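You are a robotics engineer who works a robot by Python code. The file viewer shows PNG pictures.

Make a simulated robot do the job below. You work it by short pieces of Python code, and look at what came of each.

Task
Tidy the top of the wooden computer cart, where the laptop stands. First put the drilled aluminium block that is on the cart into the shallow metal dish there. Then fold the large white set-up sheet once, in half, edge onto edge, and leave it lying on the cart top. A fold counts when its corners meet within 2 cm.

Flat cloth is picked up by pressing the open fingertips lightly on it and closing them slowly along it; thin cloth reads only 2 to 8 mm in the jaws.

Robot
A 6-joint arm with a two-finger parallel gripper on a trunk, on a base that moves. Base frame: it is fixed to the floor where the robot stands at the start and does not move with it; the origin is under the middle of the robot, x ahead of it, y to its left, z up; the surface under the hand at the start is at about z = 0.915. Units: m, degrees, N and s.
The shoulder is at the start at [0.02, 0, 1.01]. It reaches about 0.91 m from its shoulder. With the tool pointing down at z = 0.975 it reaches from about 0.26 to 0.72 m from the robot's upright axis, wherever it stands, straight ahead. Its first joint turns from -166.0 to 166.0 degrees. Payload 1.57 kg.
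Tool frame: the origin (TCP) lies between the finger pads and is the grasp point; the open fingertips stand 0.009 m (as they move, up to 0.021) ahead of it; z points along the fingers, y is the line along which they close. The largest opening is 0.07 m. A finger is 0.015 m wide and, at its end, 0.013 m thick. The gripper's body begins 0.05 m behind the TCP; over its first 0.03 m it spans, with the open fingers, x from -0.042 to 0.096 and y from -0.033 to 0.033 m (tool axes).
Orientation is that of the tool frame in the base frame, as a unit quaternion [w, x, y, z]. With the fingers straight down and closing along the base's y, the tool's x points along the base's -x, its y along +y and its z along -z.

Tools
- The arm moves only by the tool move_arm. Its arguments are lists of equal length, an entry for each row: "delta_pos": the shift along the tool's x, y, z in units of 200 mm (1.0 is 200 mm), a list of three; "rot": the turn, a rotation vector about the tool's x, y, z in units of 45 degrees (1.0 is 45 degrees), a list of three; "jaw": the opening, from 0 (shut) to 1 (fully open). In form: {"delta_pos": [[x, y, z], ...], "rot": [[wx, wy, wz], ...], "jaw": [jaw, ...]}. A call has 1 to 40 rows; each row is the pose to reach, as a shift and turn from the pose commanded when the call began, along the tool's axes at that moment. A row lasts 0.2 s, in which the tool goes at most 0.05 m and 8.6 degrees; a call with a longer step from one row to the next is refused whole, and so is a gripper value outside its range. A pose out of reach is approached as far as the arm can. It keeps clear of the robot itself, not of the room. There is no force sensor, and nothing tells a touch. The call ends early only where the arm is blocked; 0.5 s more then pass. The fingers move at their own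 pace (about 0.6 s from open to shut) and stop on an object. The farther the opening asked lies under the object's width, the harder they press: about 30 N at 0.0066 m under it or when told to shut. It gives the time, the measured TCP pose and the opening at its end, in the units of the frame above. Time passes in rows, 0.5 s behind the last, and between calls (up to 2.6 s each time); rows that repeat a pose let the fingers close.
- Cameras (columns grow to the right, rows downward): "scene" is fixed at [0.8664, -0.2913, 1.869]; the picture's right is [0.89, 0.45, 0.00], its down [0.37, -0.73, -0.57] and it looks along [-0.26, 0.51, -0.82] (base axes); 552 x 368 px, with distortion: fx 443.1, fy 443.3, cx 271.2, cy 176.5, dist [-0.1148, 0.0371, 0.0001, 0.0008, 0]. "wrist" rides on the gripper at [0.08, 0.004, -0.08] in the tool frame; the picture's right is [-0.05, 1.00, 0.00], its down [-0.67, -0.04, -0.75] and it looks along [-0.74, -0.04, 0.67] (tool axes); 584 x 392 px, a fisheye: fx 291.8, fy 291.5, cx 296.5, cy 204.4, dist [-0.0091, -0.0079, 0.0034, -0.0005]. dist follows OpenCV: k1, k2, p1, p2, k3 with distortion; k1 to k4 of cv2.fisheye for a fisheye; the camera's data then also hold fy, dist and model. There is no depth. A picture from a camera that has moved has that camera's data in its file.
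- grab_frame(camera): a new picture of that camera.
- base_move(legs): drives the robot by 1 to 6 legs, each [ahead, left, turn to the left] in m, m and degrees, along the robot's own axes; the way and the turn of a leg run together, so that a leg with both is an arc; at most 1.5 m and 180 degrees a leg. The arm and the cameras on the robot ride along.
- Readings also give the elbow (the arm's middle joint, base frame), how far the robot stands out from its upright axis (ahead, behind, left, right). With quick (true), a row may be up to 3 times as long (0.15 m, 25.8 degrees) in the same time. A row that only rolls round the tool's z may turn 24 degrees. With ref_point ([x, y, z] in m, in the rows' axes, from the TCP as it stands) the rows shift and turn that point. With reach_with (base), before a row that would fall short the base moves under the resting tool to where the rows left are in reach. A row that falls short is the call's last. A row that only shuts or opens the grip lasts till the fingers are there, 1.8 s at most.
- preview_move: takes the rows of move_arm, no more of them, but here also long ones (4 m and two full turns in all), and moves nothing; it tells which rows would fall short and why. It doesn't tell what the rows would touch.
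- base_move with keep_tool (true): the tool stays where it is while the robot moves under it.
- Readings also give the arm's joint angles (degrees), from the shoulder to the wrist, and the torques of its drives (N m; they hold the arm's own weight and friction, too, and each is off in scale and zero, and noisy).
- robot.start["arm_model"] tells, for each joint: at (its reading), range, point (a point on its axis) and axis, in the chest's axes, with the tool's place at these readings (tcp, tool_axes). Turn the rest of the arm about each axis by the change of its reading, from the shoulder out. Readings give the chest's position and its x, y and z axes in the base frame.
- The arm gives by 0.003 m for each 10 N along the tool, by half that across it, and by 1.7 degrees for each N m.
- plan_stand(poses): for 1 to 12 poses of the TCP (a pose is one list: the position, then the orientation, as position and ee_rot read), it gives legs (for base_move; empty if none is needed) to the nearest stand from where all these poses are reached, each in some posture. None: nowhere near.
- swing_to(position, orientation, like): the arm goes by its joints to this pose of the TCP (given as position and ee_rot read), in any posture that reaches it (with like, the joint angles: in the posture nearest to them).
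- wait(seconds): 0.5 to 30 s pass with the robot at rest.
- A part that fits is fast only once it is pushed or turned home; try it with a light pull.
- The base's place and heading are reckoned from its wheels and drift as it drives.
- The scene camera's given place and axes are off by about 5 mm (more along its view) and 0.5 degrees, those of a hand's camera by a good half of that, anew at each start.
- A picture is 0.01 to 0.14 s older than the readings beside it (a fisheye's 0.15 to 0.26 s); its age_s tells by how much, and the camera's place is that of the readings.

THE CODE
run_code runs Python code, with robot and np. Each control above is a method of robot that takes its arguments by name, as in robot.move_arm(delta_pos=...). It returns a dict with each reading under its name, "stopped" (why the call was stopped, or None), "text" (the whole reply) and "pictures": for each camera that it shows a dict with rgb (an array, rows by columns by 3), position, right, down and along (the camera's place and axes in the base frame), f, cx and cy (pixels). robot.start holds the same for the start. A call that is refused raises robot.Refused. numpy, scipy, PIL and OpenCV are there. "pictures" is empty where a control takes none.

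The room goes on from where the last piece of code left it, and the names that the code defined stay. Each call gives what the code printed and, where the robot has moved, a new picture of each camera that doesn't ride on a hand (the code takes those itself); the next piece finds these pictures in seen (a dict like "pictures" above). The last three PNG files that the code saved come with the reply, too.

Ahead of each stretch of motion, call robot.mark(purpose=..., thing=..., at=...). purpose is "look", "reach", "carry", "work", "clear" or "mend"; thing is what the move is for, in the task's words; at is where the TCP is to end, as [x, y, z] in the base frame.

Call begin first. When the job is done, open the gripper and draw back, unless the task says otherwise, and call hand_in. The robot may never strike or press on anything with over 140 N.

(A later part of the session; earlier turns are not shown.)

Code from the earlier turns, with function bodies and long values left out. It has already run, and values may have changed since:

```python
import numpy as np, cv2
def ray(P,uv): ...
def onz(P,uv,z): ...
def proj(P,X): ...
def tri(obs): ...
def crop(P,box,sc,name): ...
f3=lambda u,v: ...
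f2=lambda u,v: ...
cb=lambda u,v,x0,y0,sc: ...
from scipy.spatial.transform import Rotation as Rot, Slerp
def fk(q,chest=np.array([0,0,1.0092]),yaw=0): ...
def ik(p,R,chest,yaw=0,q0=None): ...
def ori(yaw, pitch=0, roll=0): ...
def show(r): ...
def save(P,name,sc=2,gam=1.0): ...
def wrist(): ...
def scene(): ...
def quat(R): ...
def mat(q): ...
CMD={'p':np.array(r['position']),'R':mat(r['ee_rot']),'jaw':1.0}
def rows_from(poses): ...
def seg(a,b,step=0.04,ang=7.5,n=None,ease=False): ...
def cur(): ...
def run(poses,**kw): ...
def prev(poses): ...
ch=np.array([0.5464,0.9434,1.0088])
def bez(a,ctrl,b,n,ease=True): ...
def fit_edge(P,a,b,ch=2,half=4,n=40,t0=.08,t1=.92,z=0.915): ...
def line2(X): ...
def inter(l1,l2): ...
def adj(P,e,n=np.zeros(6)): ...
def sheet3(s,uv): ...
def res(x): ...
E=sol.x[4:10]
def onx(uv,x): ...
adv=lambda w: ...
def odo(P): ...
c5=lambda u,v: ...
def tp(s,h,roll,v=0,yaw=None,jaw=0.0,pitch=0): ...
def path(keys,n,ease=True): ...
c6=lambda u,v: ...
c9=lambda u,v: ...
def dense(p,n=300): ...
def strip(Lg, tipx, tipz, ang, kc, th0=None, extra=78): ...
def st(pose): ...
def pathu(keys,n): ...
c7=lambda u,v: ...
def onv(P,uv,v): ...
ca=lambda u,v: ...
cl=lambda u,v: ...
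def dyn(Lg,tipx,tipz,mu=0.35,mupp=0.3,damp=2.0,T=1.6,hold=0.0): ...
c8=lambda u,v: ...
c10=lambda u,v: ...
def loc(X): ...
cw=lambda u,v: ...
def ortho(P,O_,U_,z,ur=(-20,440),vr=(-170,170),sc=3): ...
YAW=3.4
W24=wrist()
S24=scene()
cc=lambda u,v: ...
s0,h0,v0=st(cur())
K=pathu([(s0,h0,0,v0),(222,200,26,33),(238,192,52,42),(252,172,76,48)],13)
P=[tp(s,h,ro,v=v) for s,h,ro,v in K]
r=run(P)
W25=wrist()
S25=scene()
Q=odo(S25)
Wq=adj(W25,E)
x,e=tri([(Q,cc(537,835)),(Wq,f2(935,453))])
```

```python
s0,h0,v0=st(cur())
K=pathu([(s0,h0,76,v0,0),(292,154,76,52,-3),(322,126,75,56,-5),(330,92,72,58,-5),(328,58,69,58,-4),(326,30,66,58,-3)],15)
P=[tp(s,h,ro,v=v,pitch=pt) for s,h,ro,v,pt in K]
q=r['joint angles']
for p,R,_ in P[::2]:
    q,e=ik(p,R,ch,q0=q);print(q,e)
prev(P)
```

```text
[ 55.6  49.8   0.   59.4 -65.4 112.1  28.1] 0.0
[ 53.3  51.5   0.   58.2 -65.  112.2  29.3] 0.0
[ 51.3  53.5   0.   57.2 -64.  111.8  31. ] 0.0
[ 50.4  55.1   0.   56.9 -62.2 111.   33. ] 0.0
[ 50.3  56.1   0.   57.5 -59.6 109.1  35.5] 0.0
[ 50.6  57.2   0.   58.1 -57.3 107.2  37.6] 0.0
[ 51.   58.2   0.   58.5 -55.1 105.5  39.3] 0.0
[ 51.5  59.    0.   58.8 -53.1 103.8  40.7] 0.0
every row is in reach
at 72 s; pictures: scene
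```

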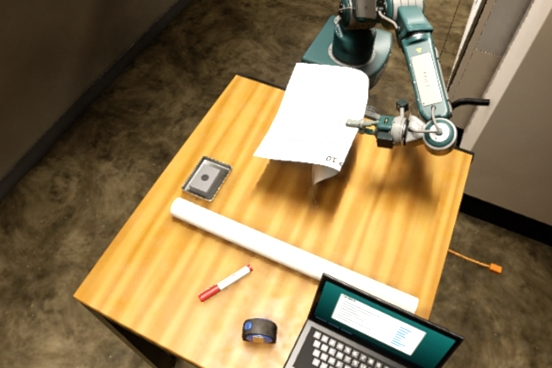

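```python
PL=P
r=run(PL[:8])
W26=wrist();save(W26,'a.png',2)
S26=scene();crop(S26,(230,60,470,290),5,'b.png')
```

```text
stopped None pos [0.8097, 0.4038, 1.0212] err [-0.0001 -0.     -0.0033] rot err [0.08 0.45 0.08] open 0.0015 q [49.8, 55.4, 0.0, 57.7, -61.1, 109.9, 34.4] tau [0.18, -26.17, -0.5, -7.61, -1.0, 0.87, -0.11]
at 75 s; pictures: scene, a.png, b.png
```

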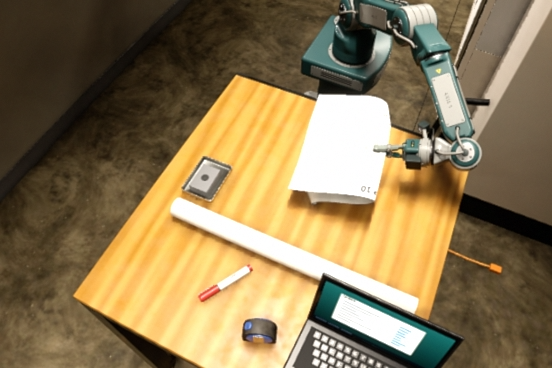

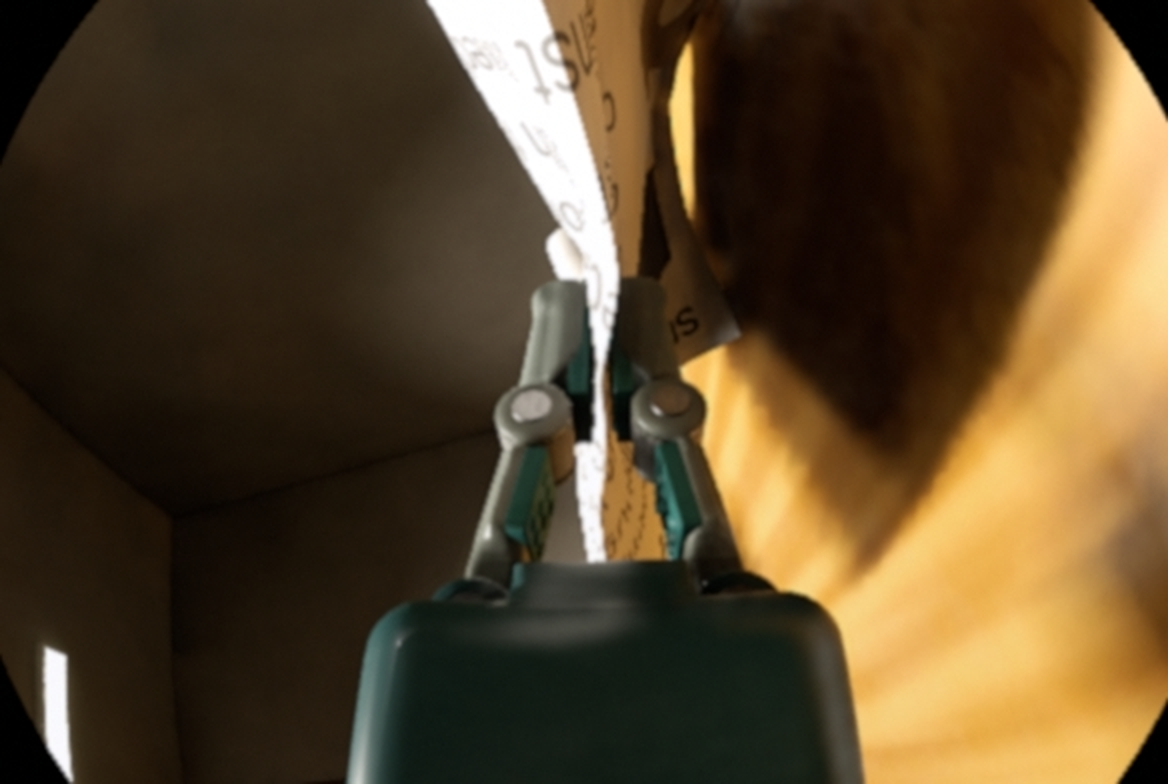

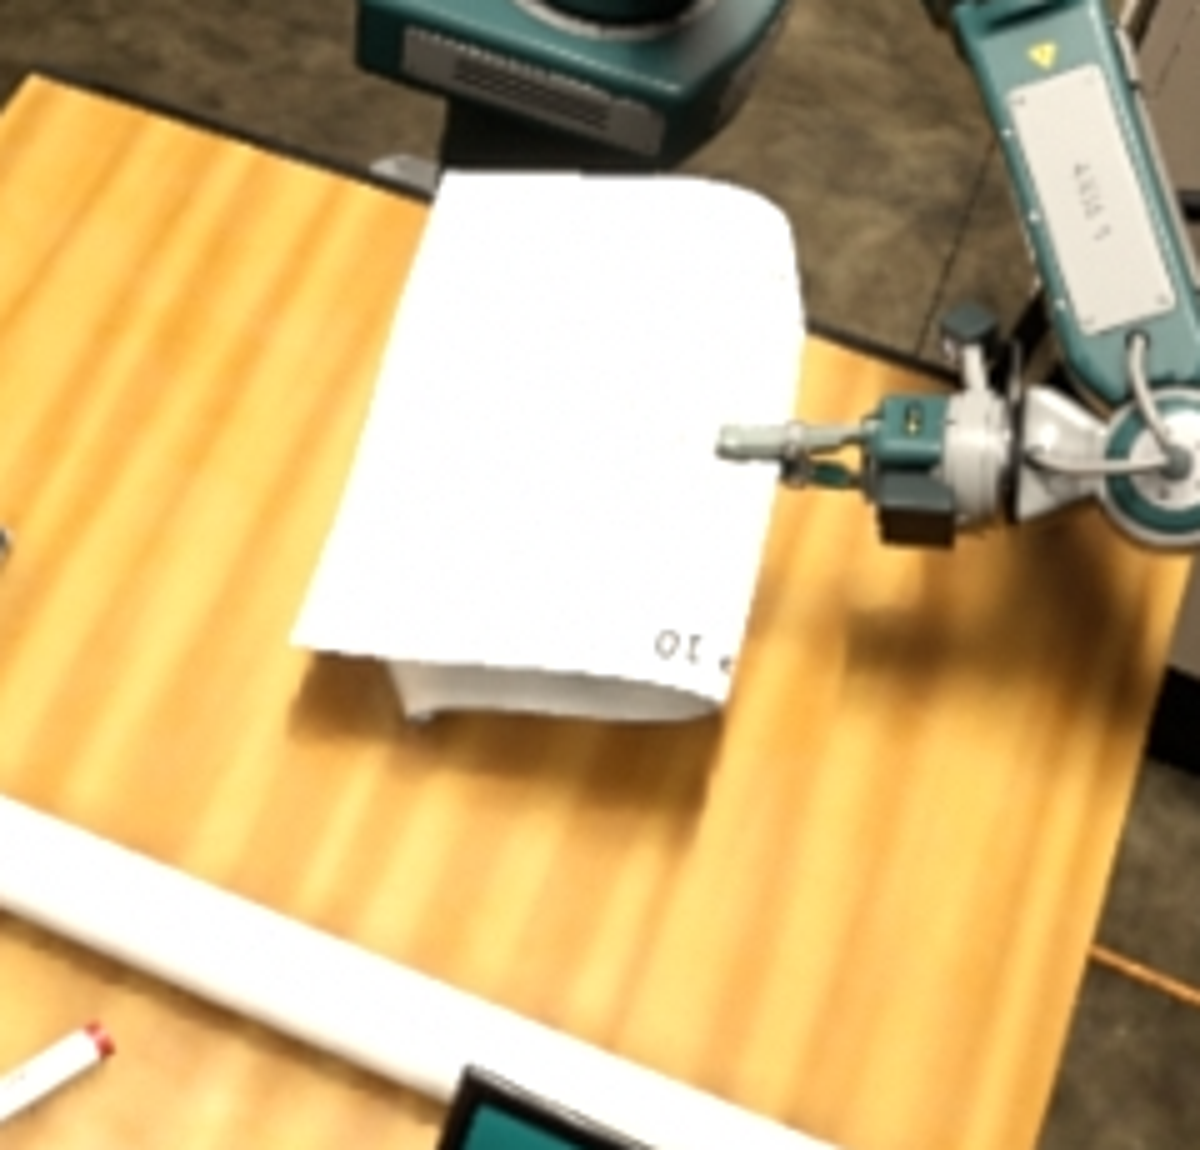

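```python
r=run(PL[8:])
W27=wrist();save(W27,'a.png',2)
S27=scene();crop(S27,(250,90,450,260),6,'b.png')
```

```text
stopped None pos [0.8047, 0.4054, 0.952] err [-0.0014  0.0022 -0.0013] rot err [0.38 0.43 0.19] open 0.0015 q [50.9, 58.3, 0.0, 60.1, -53.1, 103.6, 40.8] tau [-0.31, -26.52, -0.48, -7.26, -0.98, 0.95, -0.04]
at 77 s; pictures: scene, a.png, b.png
```

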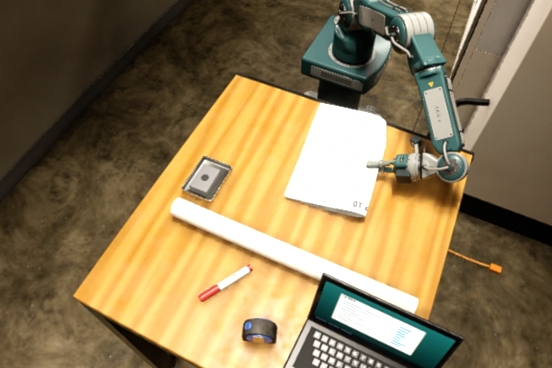

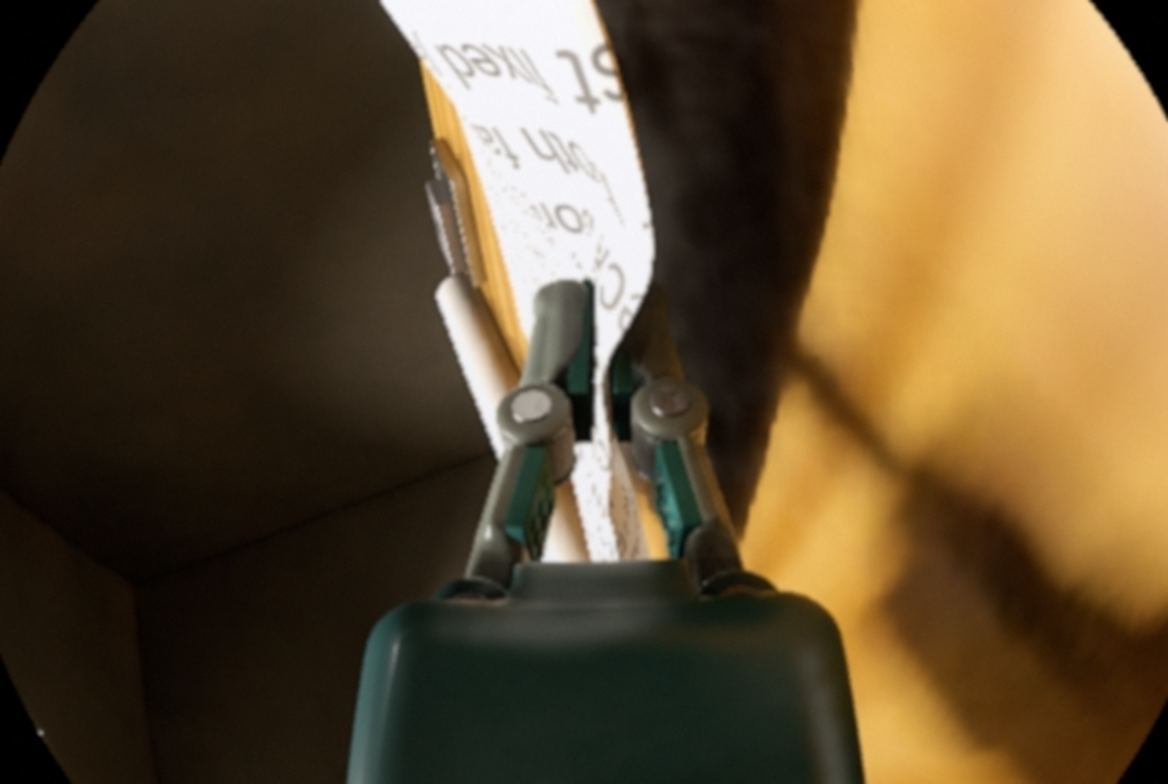

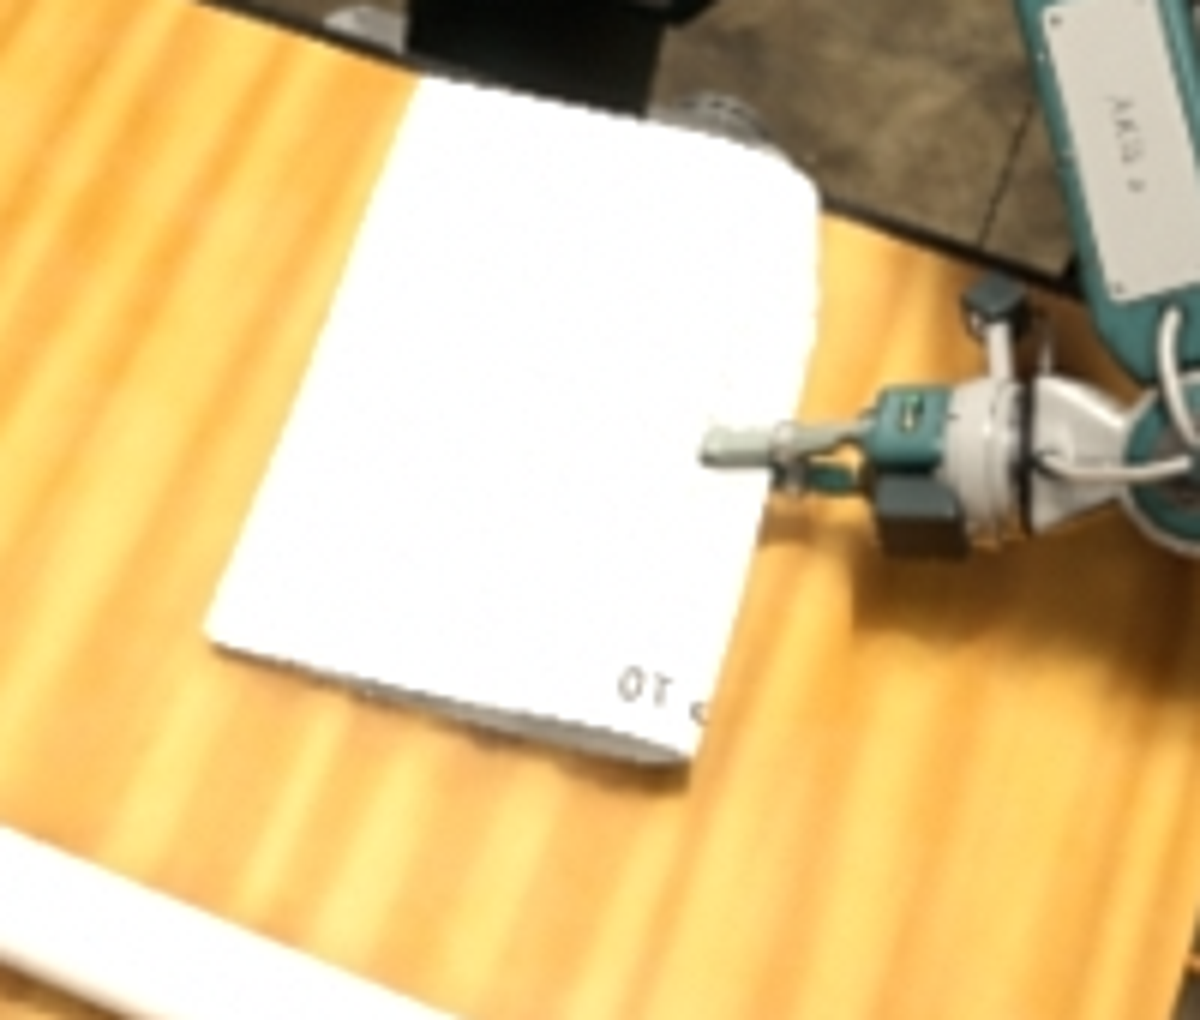

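```python
s0,h0,v0=st(cur())
K=[(s0,h0,66,0.15),(s0,h0,66,0.33),(s0+2,h0-1,65,0.33),(s0+14,h0-2,63,0.33),(s0+30,h0-2,60,0.33),(s0+46,h0-1,57,0.33),(s0+58,h0+8,52,0.33),(s0+64,h0+26,46,0.33),(s0+62,h0+48,39,0.33)]
P=[tp(s,h,ro,v=v0,pitch=-3,jaw=j) for s,h,ro,j in K]
robot.mark(purpose='clear',thing='large white set-up sheet',at=P[-1][0].tolist())
prev(P)
r=run(P)
W28=wrist();save(W28,'a.png',3)
S28=scene();crop(S28,(250,80,450,250),6,'b.png')
```

```text
every row is in reach
stopped None pos [0.8616, 0.4075, 1.0089] err [-0.0006  0.001  -0.    ] rot err [-0.05  0.45  0.18] open 0.0226 q [50.8, 51.5, 0.0, 52.1, -33.5, 97.5, 35.9] tau [-0.28, -25.2, -0.4, -8.61, -0.84, 0.78, -0.05]
at 86 s; pictures: scene, a.png, b.png
```

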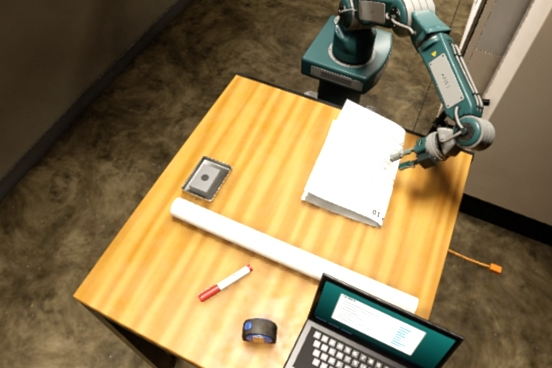

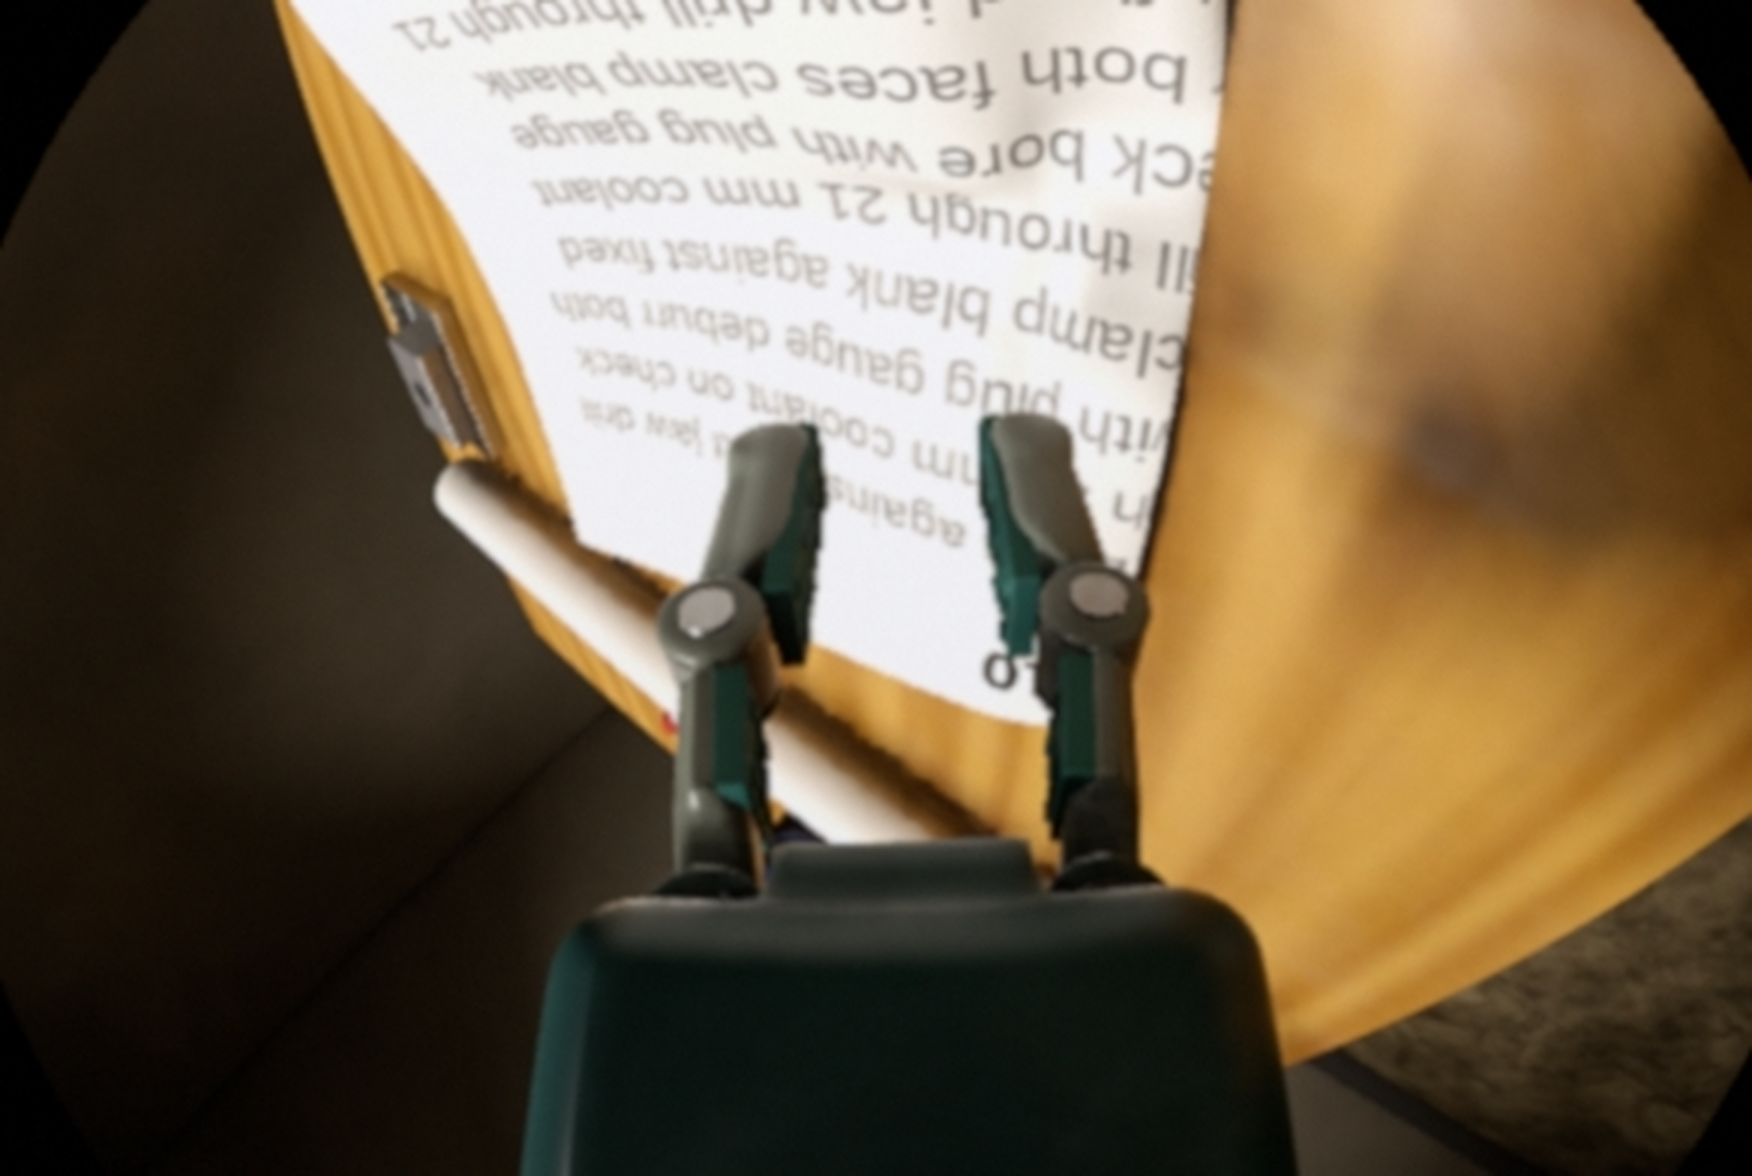

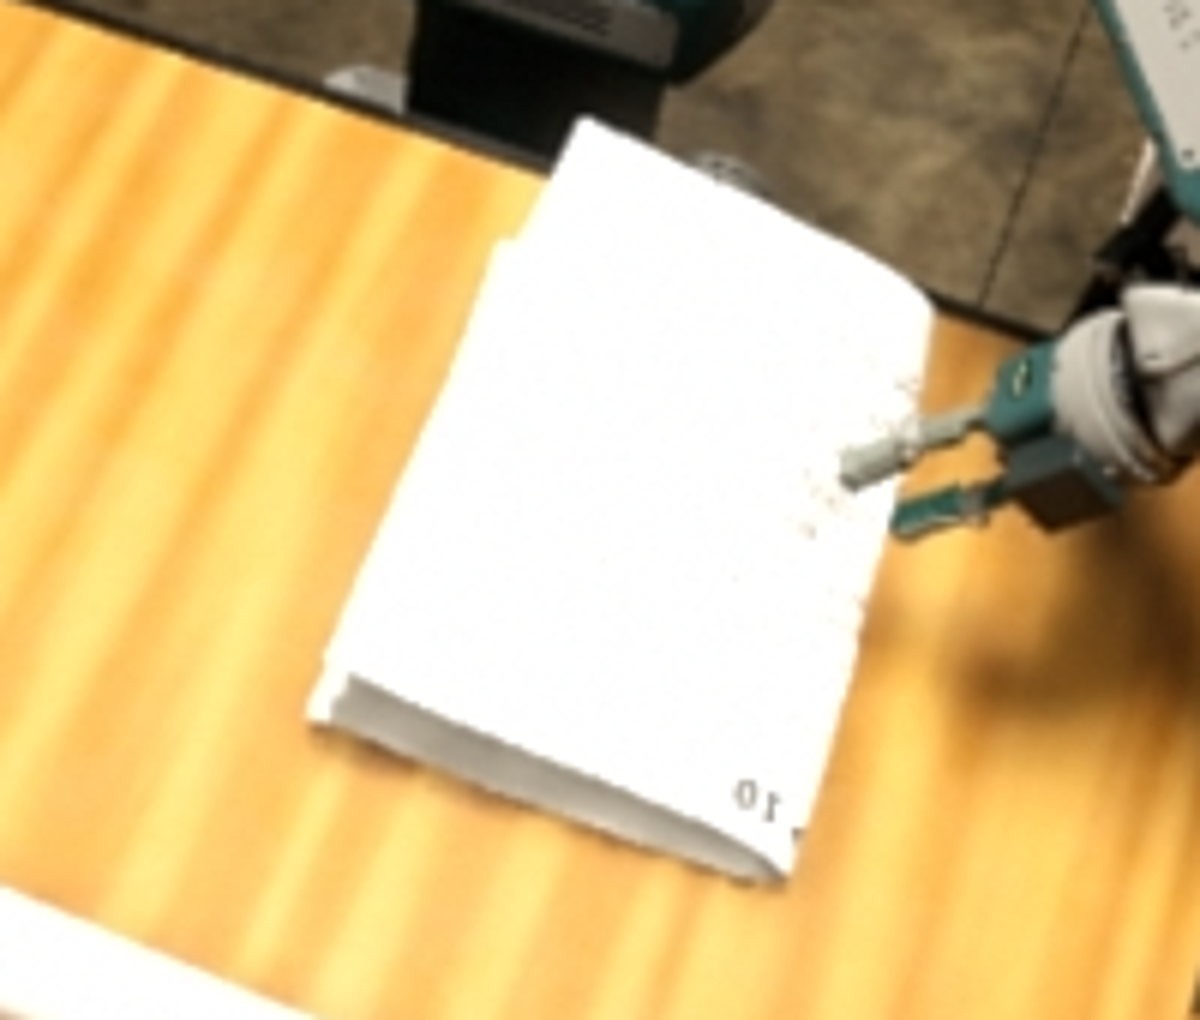

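```python
Q=odo(S28);Wq=adj(W28,E);cd=lambda u,v:cb(u,v,250,80,6)
crop(S28,(290,170,395,235),12,'a.png');crop(S28,(320,90,420,160),12,'b.png')
x,e=tri([(Q,cd(325,660)),(Wq,f3(578,543))]);print('top R',x,loc(x),e)
print('bottom R',loc(onz(Q,cd(308,720),0.917)),'bottom L',loc(onz(Q,cd(497,240),0.917)))
for z in (0.92,0.94,0.96,0.98,1.0): print(z,'topL',loc(onz(Q,cd(583,115),z)),'foldL',loc(onz(Q,cd(935,310),z)),'foldR',loc(onz(Q,cd(790,878),z)))
```

```text
top R [0.6745 0.2491 0.973 ] [[204. -87.  58.]] [0.0006, 0.0006]
bottom R [[199. -83.   2.]] bottom L [[188. 207.   2.]]
0.92 topL [[202. 301.   5.]] foldL [[395. 244.   5.]] foldR [[408. -80.   5.]]
0.94 topL [[206. 281.  25.]] foldL [[394. 225.  25.]] foldR [[407. -92.  25.]]
0.96 topL [[209. 261.  45.]] foldL [[393. 206.  45.]] foldR [[ 406. -105.   45.]]
0.98 topL [[212. 240.  65.]] foldL [[393. 187.  65.]] foldR [[ 404. -117.   65.]]
1.0 topL [[216. 220.  85.]] foldL [[392. 168.  85.]] foldR [[ 403. -129.   85.]]
at 86 s; pictures: a.png, b.png
```

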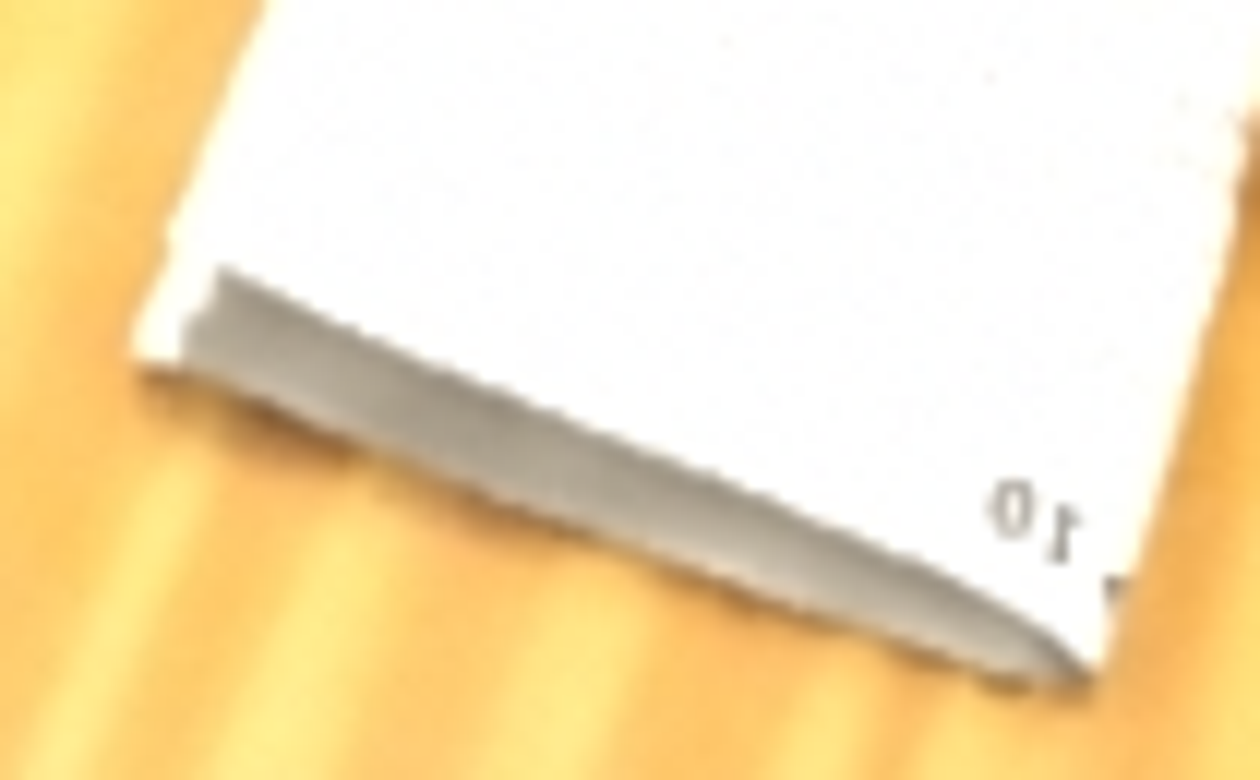

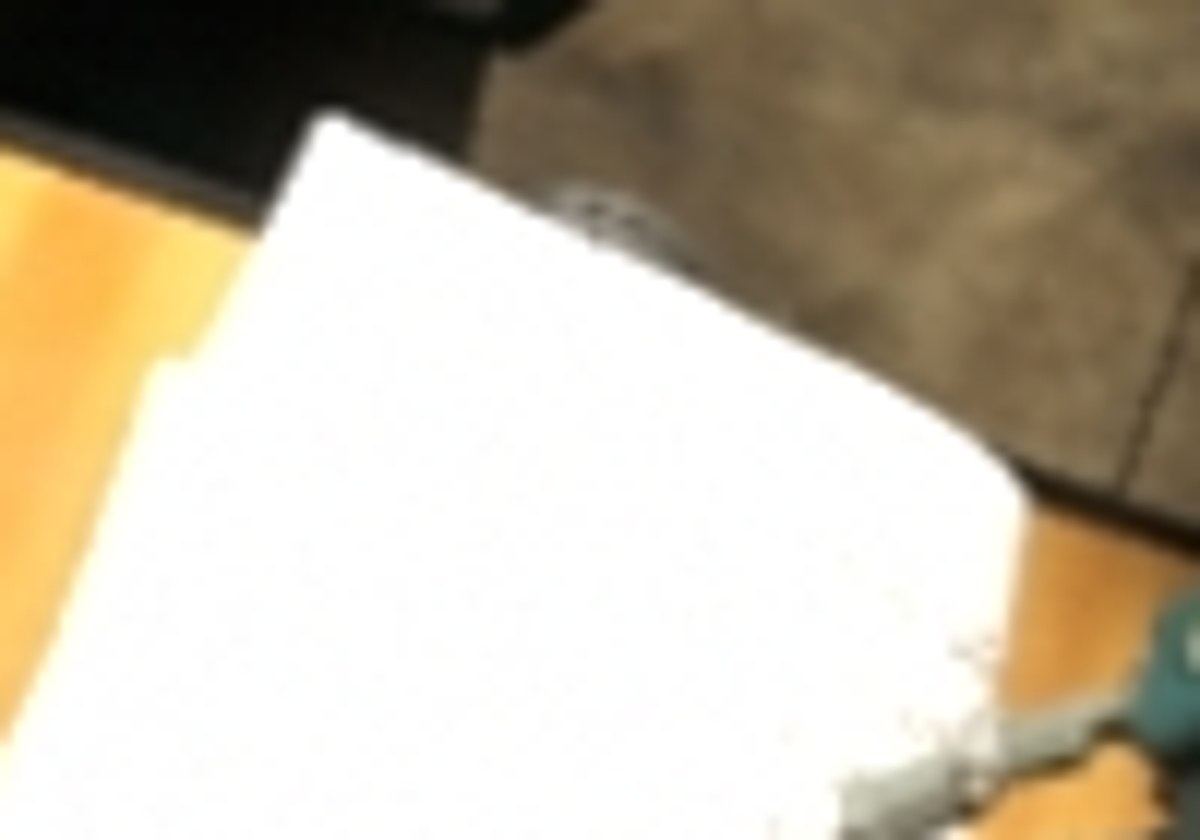

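```python
CMD['p']=CMD['p']+np.array([-0.0006,0.001,-0.001]);CMD['R']=Rot.from_rotvec(np.radians([0.1,0.4,0.15])).as_matrix()@CMD['R']
uf=lambda v:404-0.038*v
FY=YAW+2.2
a=cur();b=tp(uf(105)-7,42,0,v=105,yaw=FY)
robot.mark(purpose='work',thing='large white set-up sheet',at=tp(uf(105)-7,0,0,v=105)[0].tolist())
P=bez(a,[b[0]+[0,-0.01,0.035]],b,7,ease=False)
P=[(p,R,max(0,0.33-0.11*(i+1))) for i,(p,R,j) in enumerate(P)]
P+=[tp(uf(105)-7,h,0,v=105,yaw=FY) for h in (28,16,7,1,-3,-4)]
prev(P)
r=run(P)
W29=wrist();save(W29,'a.png',2)
S29=scene();crop(S29,(270,80,450,250),6,'b.png')
```

```text
every row is in reach
stopped None pos [0.8498, 0.4516, 0.9358] err [-0.0018 -0.0003  0.0043] rot err [ 0.    0.   -0.25] open 0.0 q [59.4, 35.6, 0.0, 85.7, 0.0, 58.6, 24.7] tau [0.61, -15.86, -0.56, -5.54, -0.18, -0.25, -0.08]
at 89 s; pictures: scene, a.png, b.png
```

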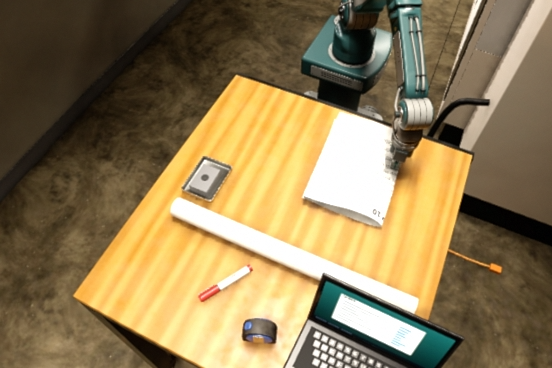

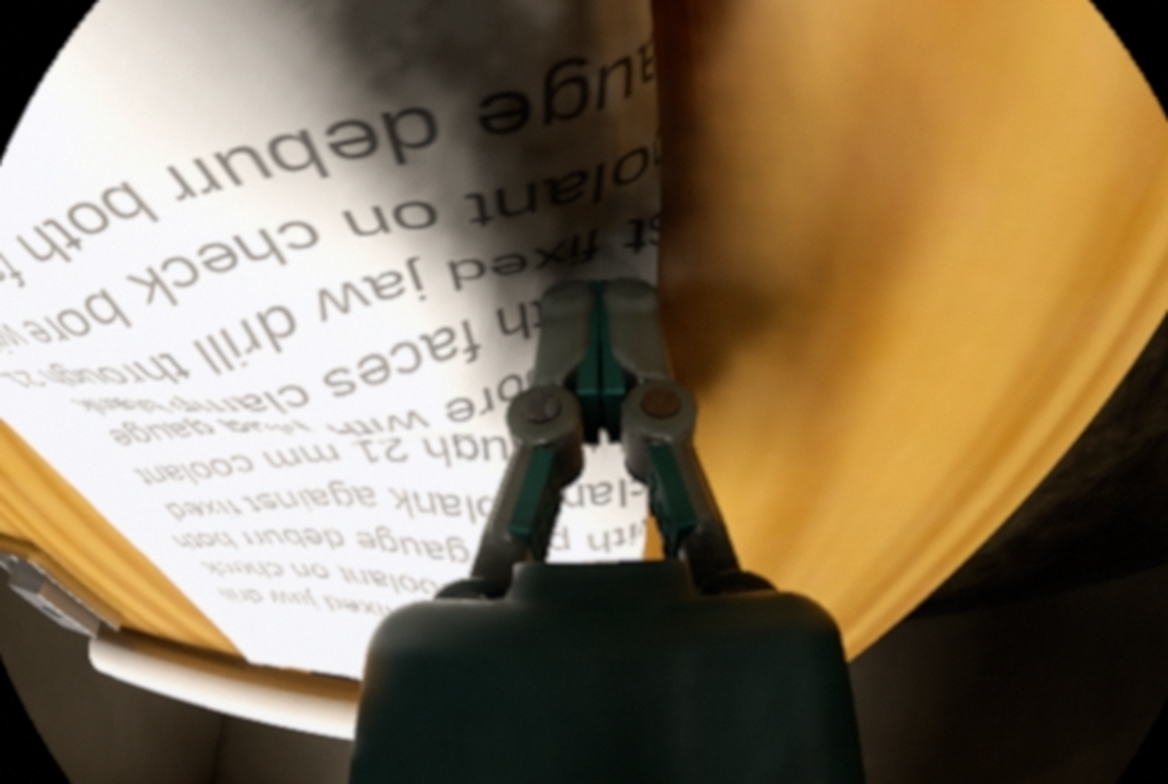

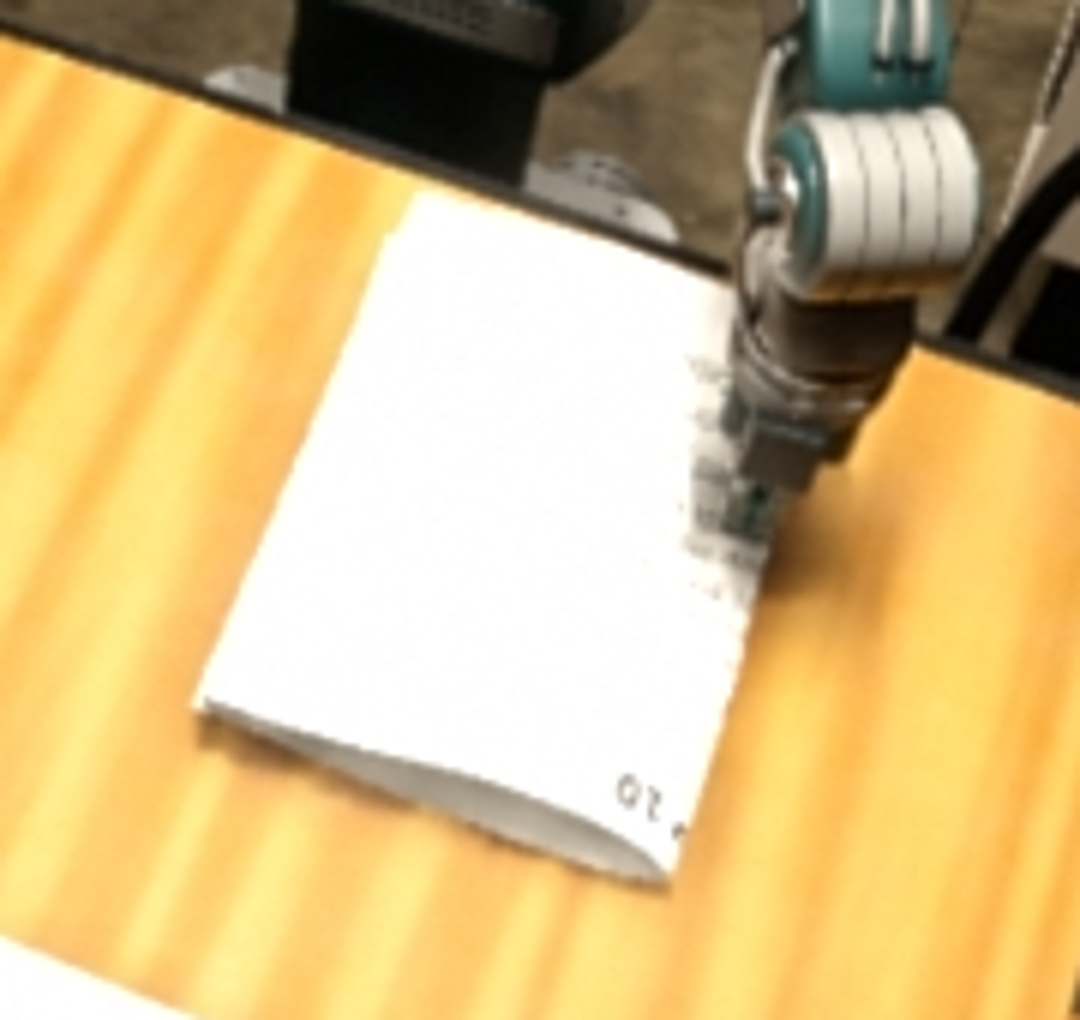

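```python
def hop(v0,v1,u1,top=26,press=-4,pitch0=0,pitch1=0,u0=None):
    s0=st(cur())[0] if u0 is None else u0
    K=[(0,8),(0.12,top*0.8),(0.5,top),(0.9,top*0.85),(1,top*0.45),(1,4),(1,press+1),(1,press)]
    return [tp(s0+(u1-s0)*t,h,0,v=v0+(v1-v0)*t,yaw=FY,pitch=pitch0+(pitch1-pitch0)*t) for t,h in K]
P=hop(105,152,uf(152)-3,top=28)+hop(152,197,uf(197)-3,top=28,u0=uf(152)-3)
robot.mark(purpose='work',thing='large white set-up sheet',at=P[-1][0].tolist())
prev(P)
r=run(P)
W30=wrist();save(W30,'a.png',2)
S30=scene();crop(S30,(270,80,450,250),6,'b.png')
```

```text
every row is in reach
stopped None pos [0.8462, 0.5437, 0.9362] err [-0.0005 -0.0001  0.0047] rot err [-0.16 -0.01 -0.25] open 0.0 q [54.4, 24.6, 0.0, 104.3, 0.0, 51.0, 29.7] tau [-0.81, -13.0, -0.53, -4.4, 0.1, -0.21, -0.01]
at 92 s; pictures: scene, a.png, b.png
```

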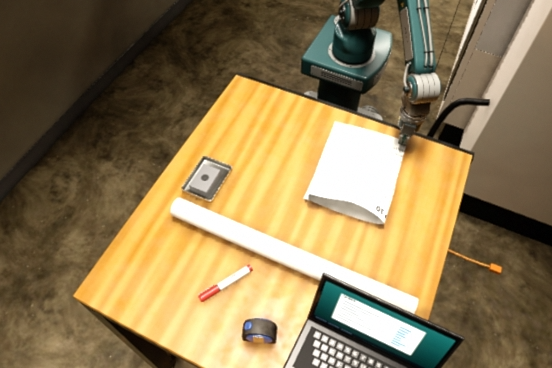

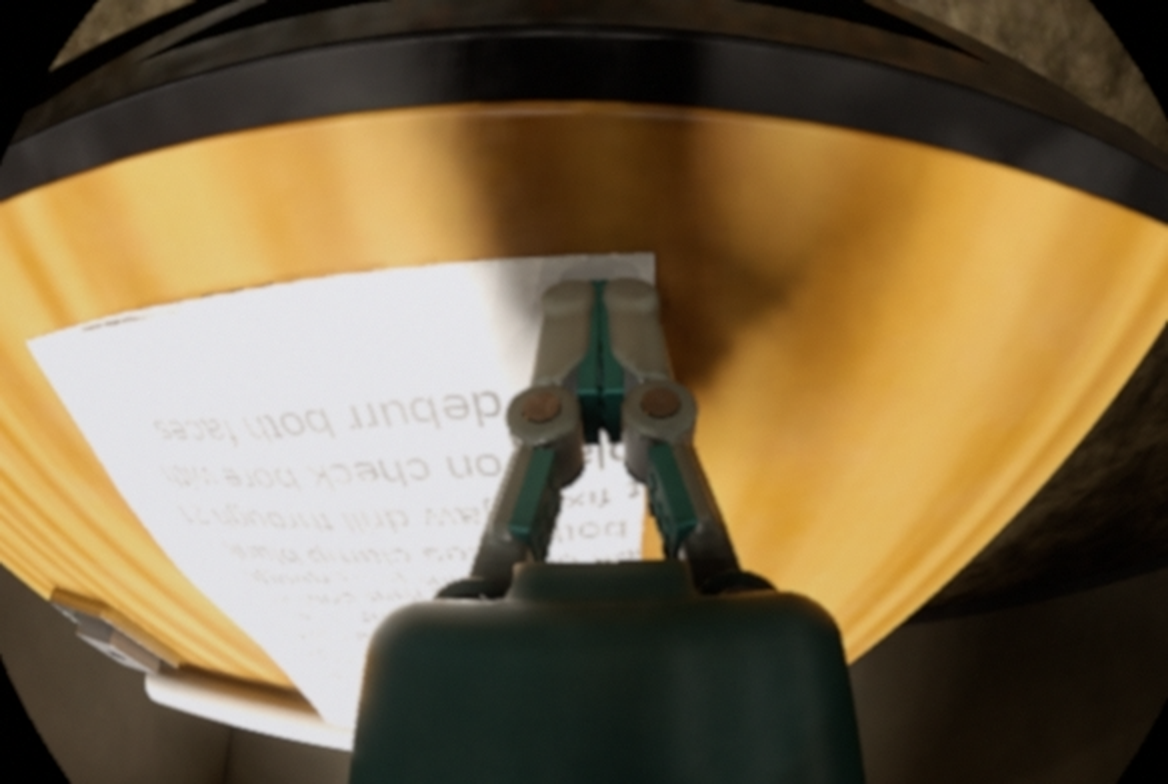

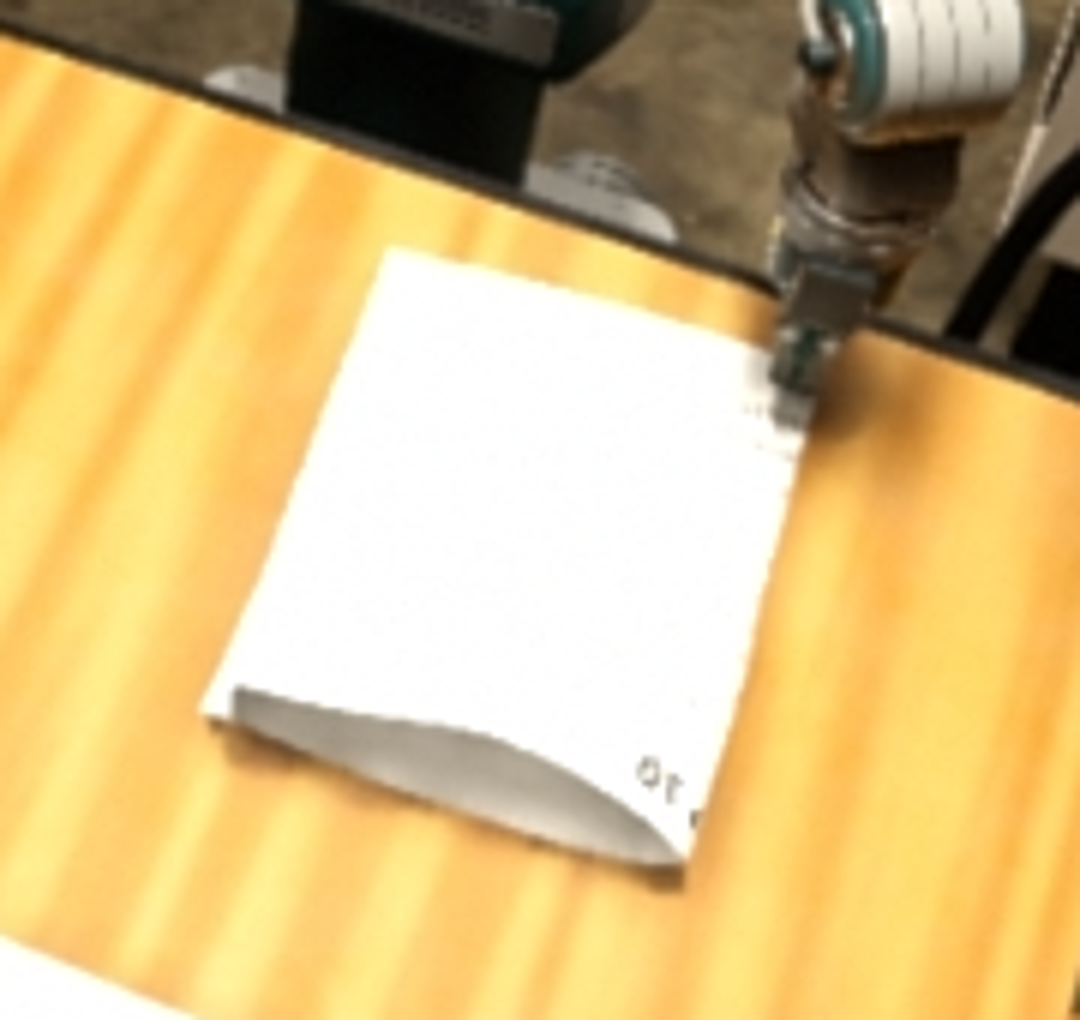

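```python
Q=odo(S30);ce=lambda u,v:cb(u,v,270,80,6)
for z in (0.917,0.93):print(z,loc(onz(Q,[ce(688,860),ce(722,750),ce(757,620),ce(795,470)],z)).tolist())
print(loc(onz(adj(W30,E),[f2(655,253),f2(655,350),f2(643,540)],0.914)), st(cur()))
```

```text
0.917 [[413.0, -67.0, 2.0], [413.0, -10.0, 2.0], [411.0, 60.0, 2.0], [408.0, 148.0, 2.0]]
0.93 [[412.0, -75.0, 15.0], [412.0, -19.0, 15.0], [410.0, 51.0, 15.0], [407.0, 137.0, 15.0]]
[[407. 213.  -1.]
 [408. 186.  -1.]
 [409.  93.  -1.]] (np.float64(393.51400000000007), np.float64(-4.0000000000000036), np.float64(196.99999999999997))
at 92 s; pictures: none, as the robot has not moved
```

```python
s0=st(cur())[0]
K=[(s0,8,197,0),(s0,24,188,0),(396,33,155,0),(399,35,115,-1),(401,35,75,-2),(402,32,42,-3),(402,22,24,-4),(402,11,22,-4),(402,3,22,-4),(402,-3,22,-4),(402,-4,22,-4)]
P=[tp(s,h,0,v=v,yaw=FY,pitch=pt) for s,h,v,pt in K]
P+=hop(22,-24,403,top=27,pitch0=-4,pitch1=-8,u0=402,press=-3.5)+hop(-24,-66,404,top=25,pitch0=-8,pitch1=-12,u0=403,press=-3)
print(ik(P[-1][0],P[-1][1],ch),ik(P[-5][0],P[-5][1],ch))
robot.mark(purpose='work',thing='large white set-up sheet',at=P[-1][0].tolist())
prev(P)
r=run(P)
W31=wrist();save(W31,'a.png',2)
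S31=scene();crop(S31,(270,80,450,250),6,'b.png')
```

```text
(array([63.9, 59.2,  0. , 43.9, -4.7, 65.7, 22. ]), 0.0) (array([63.8, 57.6,  0. , 42.9, -4.4, 68.6, 21.8]), 0.0)
every row is in reach
stopped None pos [0.8707, 0.2864, 0.9372] err [-0.0016  0.0003  0.0051] rot err [-0.02 -0.08 -0.13] open 0.0 q [63.4, 58.3, 0.0, 44.5, -4.5, 65.9, 22.0] tau [-0.58, -21.23, -0.45, -5.09, 0.13, 0.32, -0.05]
at 98 s; pictures: scene, a.png, b.png
```

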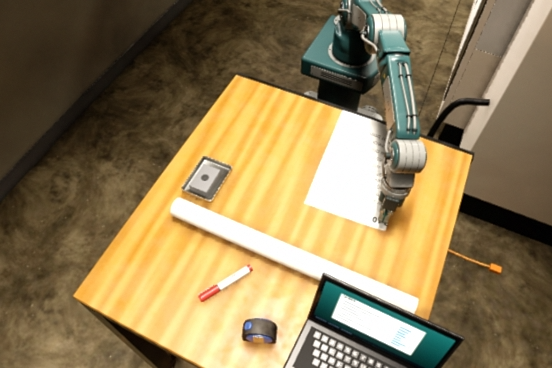

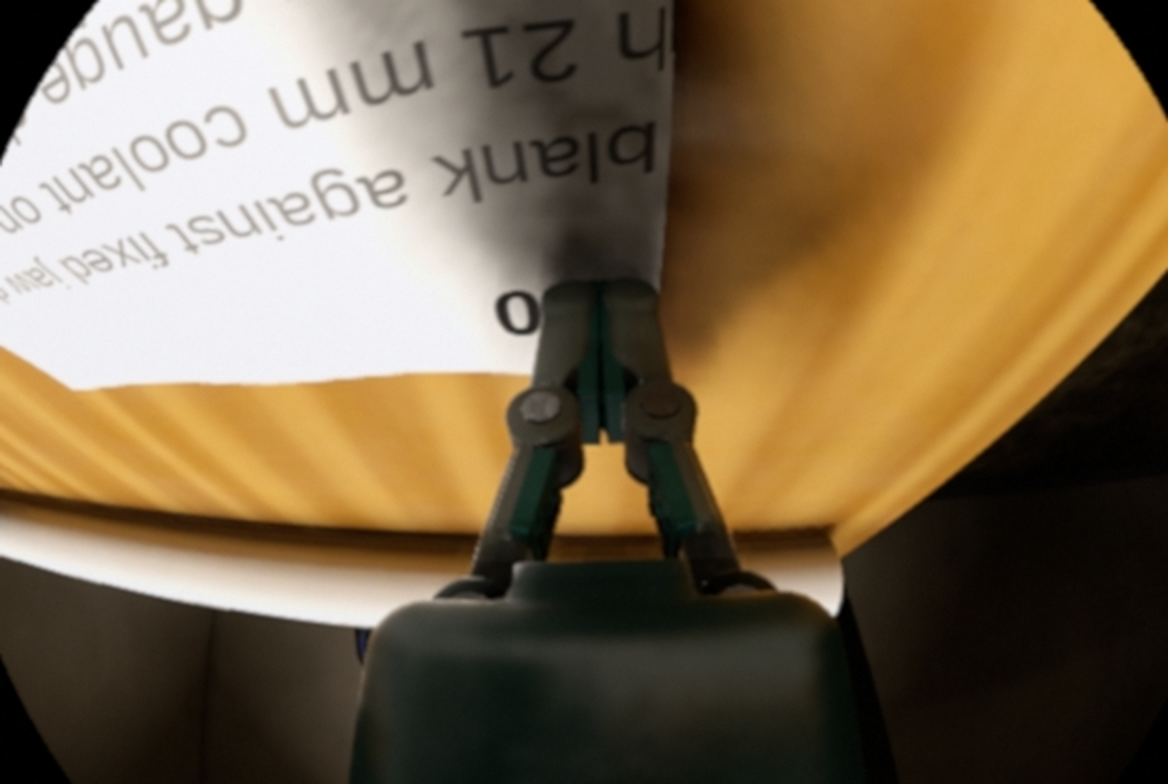

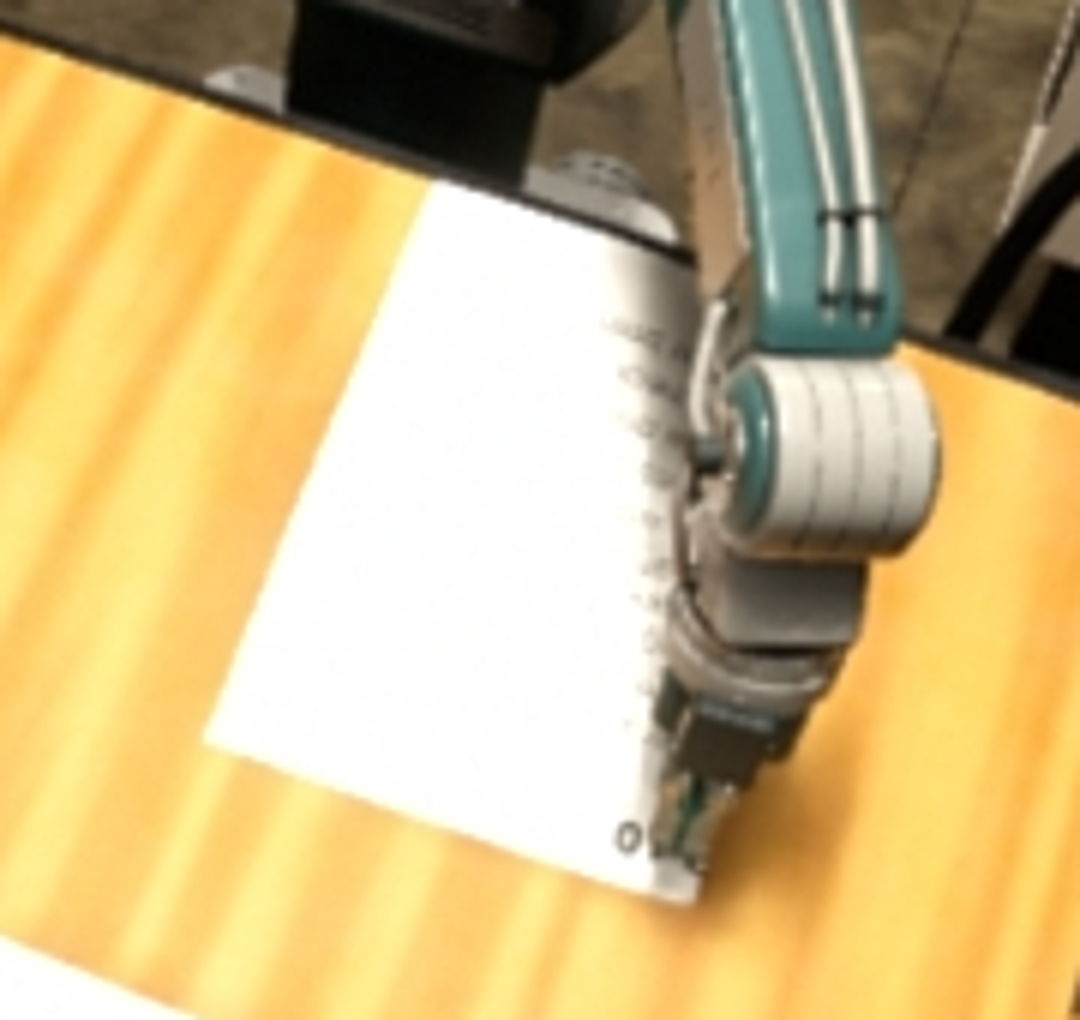

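```python
K=[(404,6,-66,-12),(404,24,-62,-11),(402,46,-45,-9),(398,64,-15,-7),(394,74,20,-5),(392,78,50,-4)]
P=[tp(s,h,0,v=v,yaw=FY,pitch=pt) for s,h,v,pt in K]
robot.mark(purpose='clear',thing='large white set-up sheet',at=P[-1][0].tolist())
prev(P)
r=run(P)
W32=wrist();save(W32,'a.png',3)
S32=scene();crop(S32,(270,80,450,250),6,'b.png')
```

```text
every row is in reach
stopped None pos [0.8525, 0.3971, 1.0118] err [-0.0012 -0.0013 -0.0017] rot err [-0.21 -0.14 -0.08] open 0.0 q [61.3, 37.3, 0.0, 69.9, -1.5, 69.0, 23.1] tau [0.29, -22.66, -0.45, -9.0, 0.04, 0.18, -0.1]
at 100 s; pictures: scene, a.png, b.png
```

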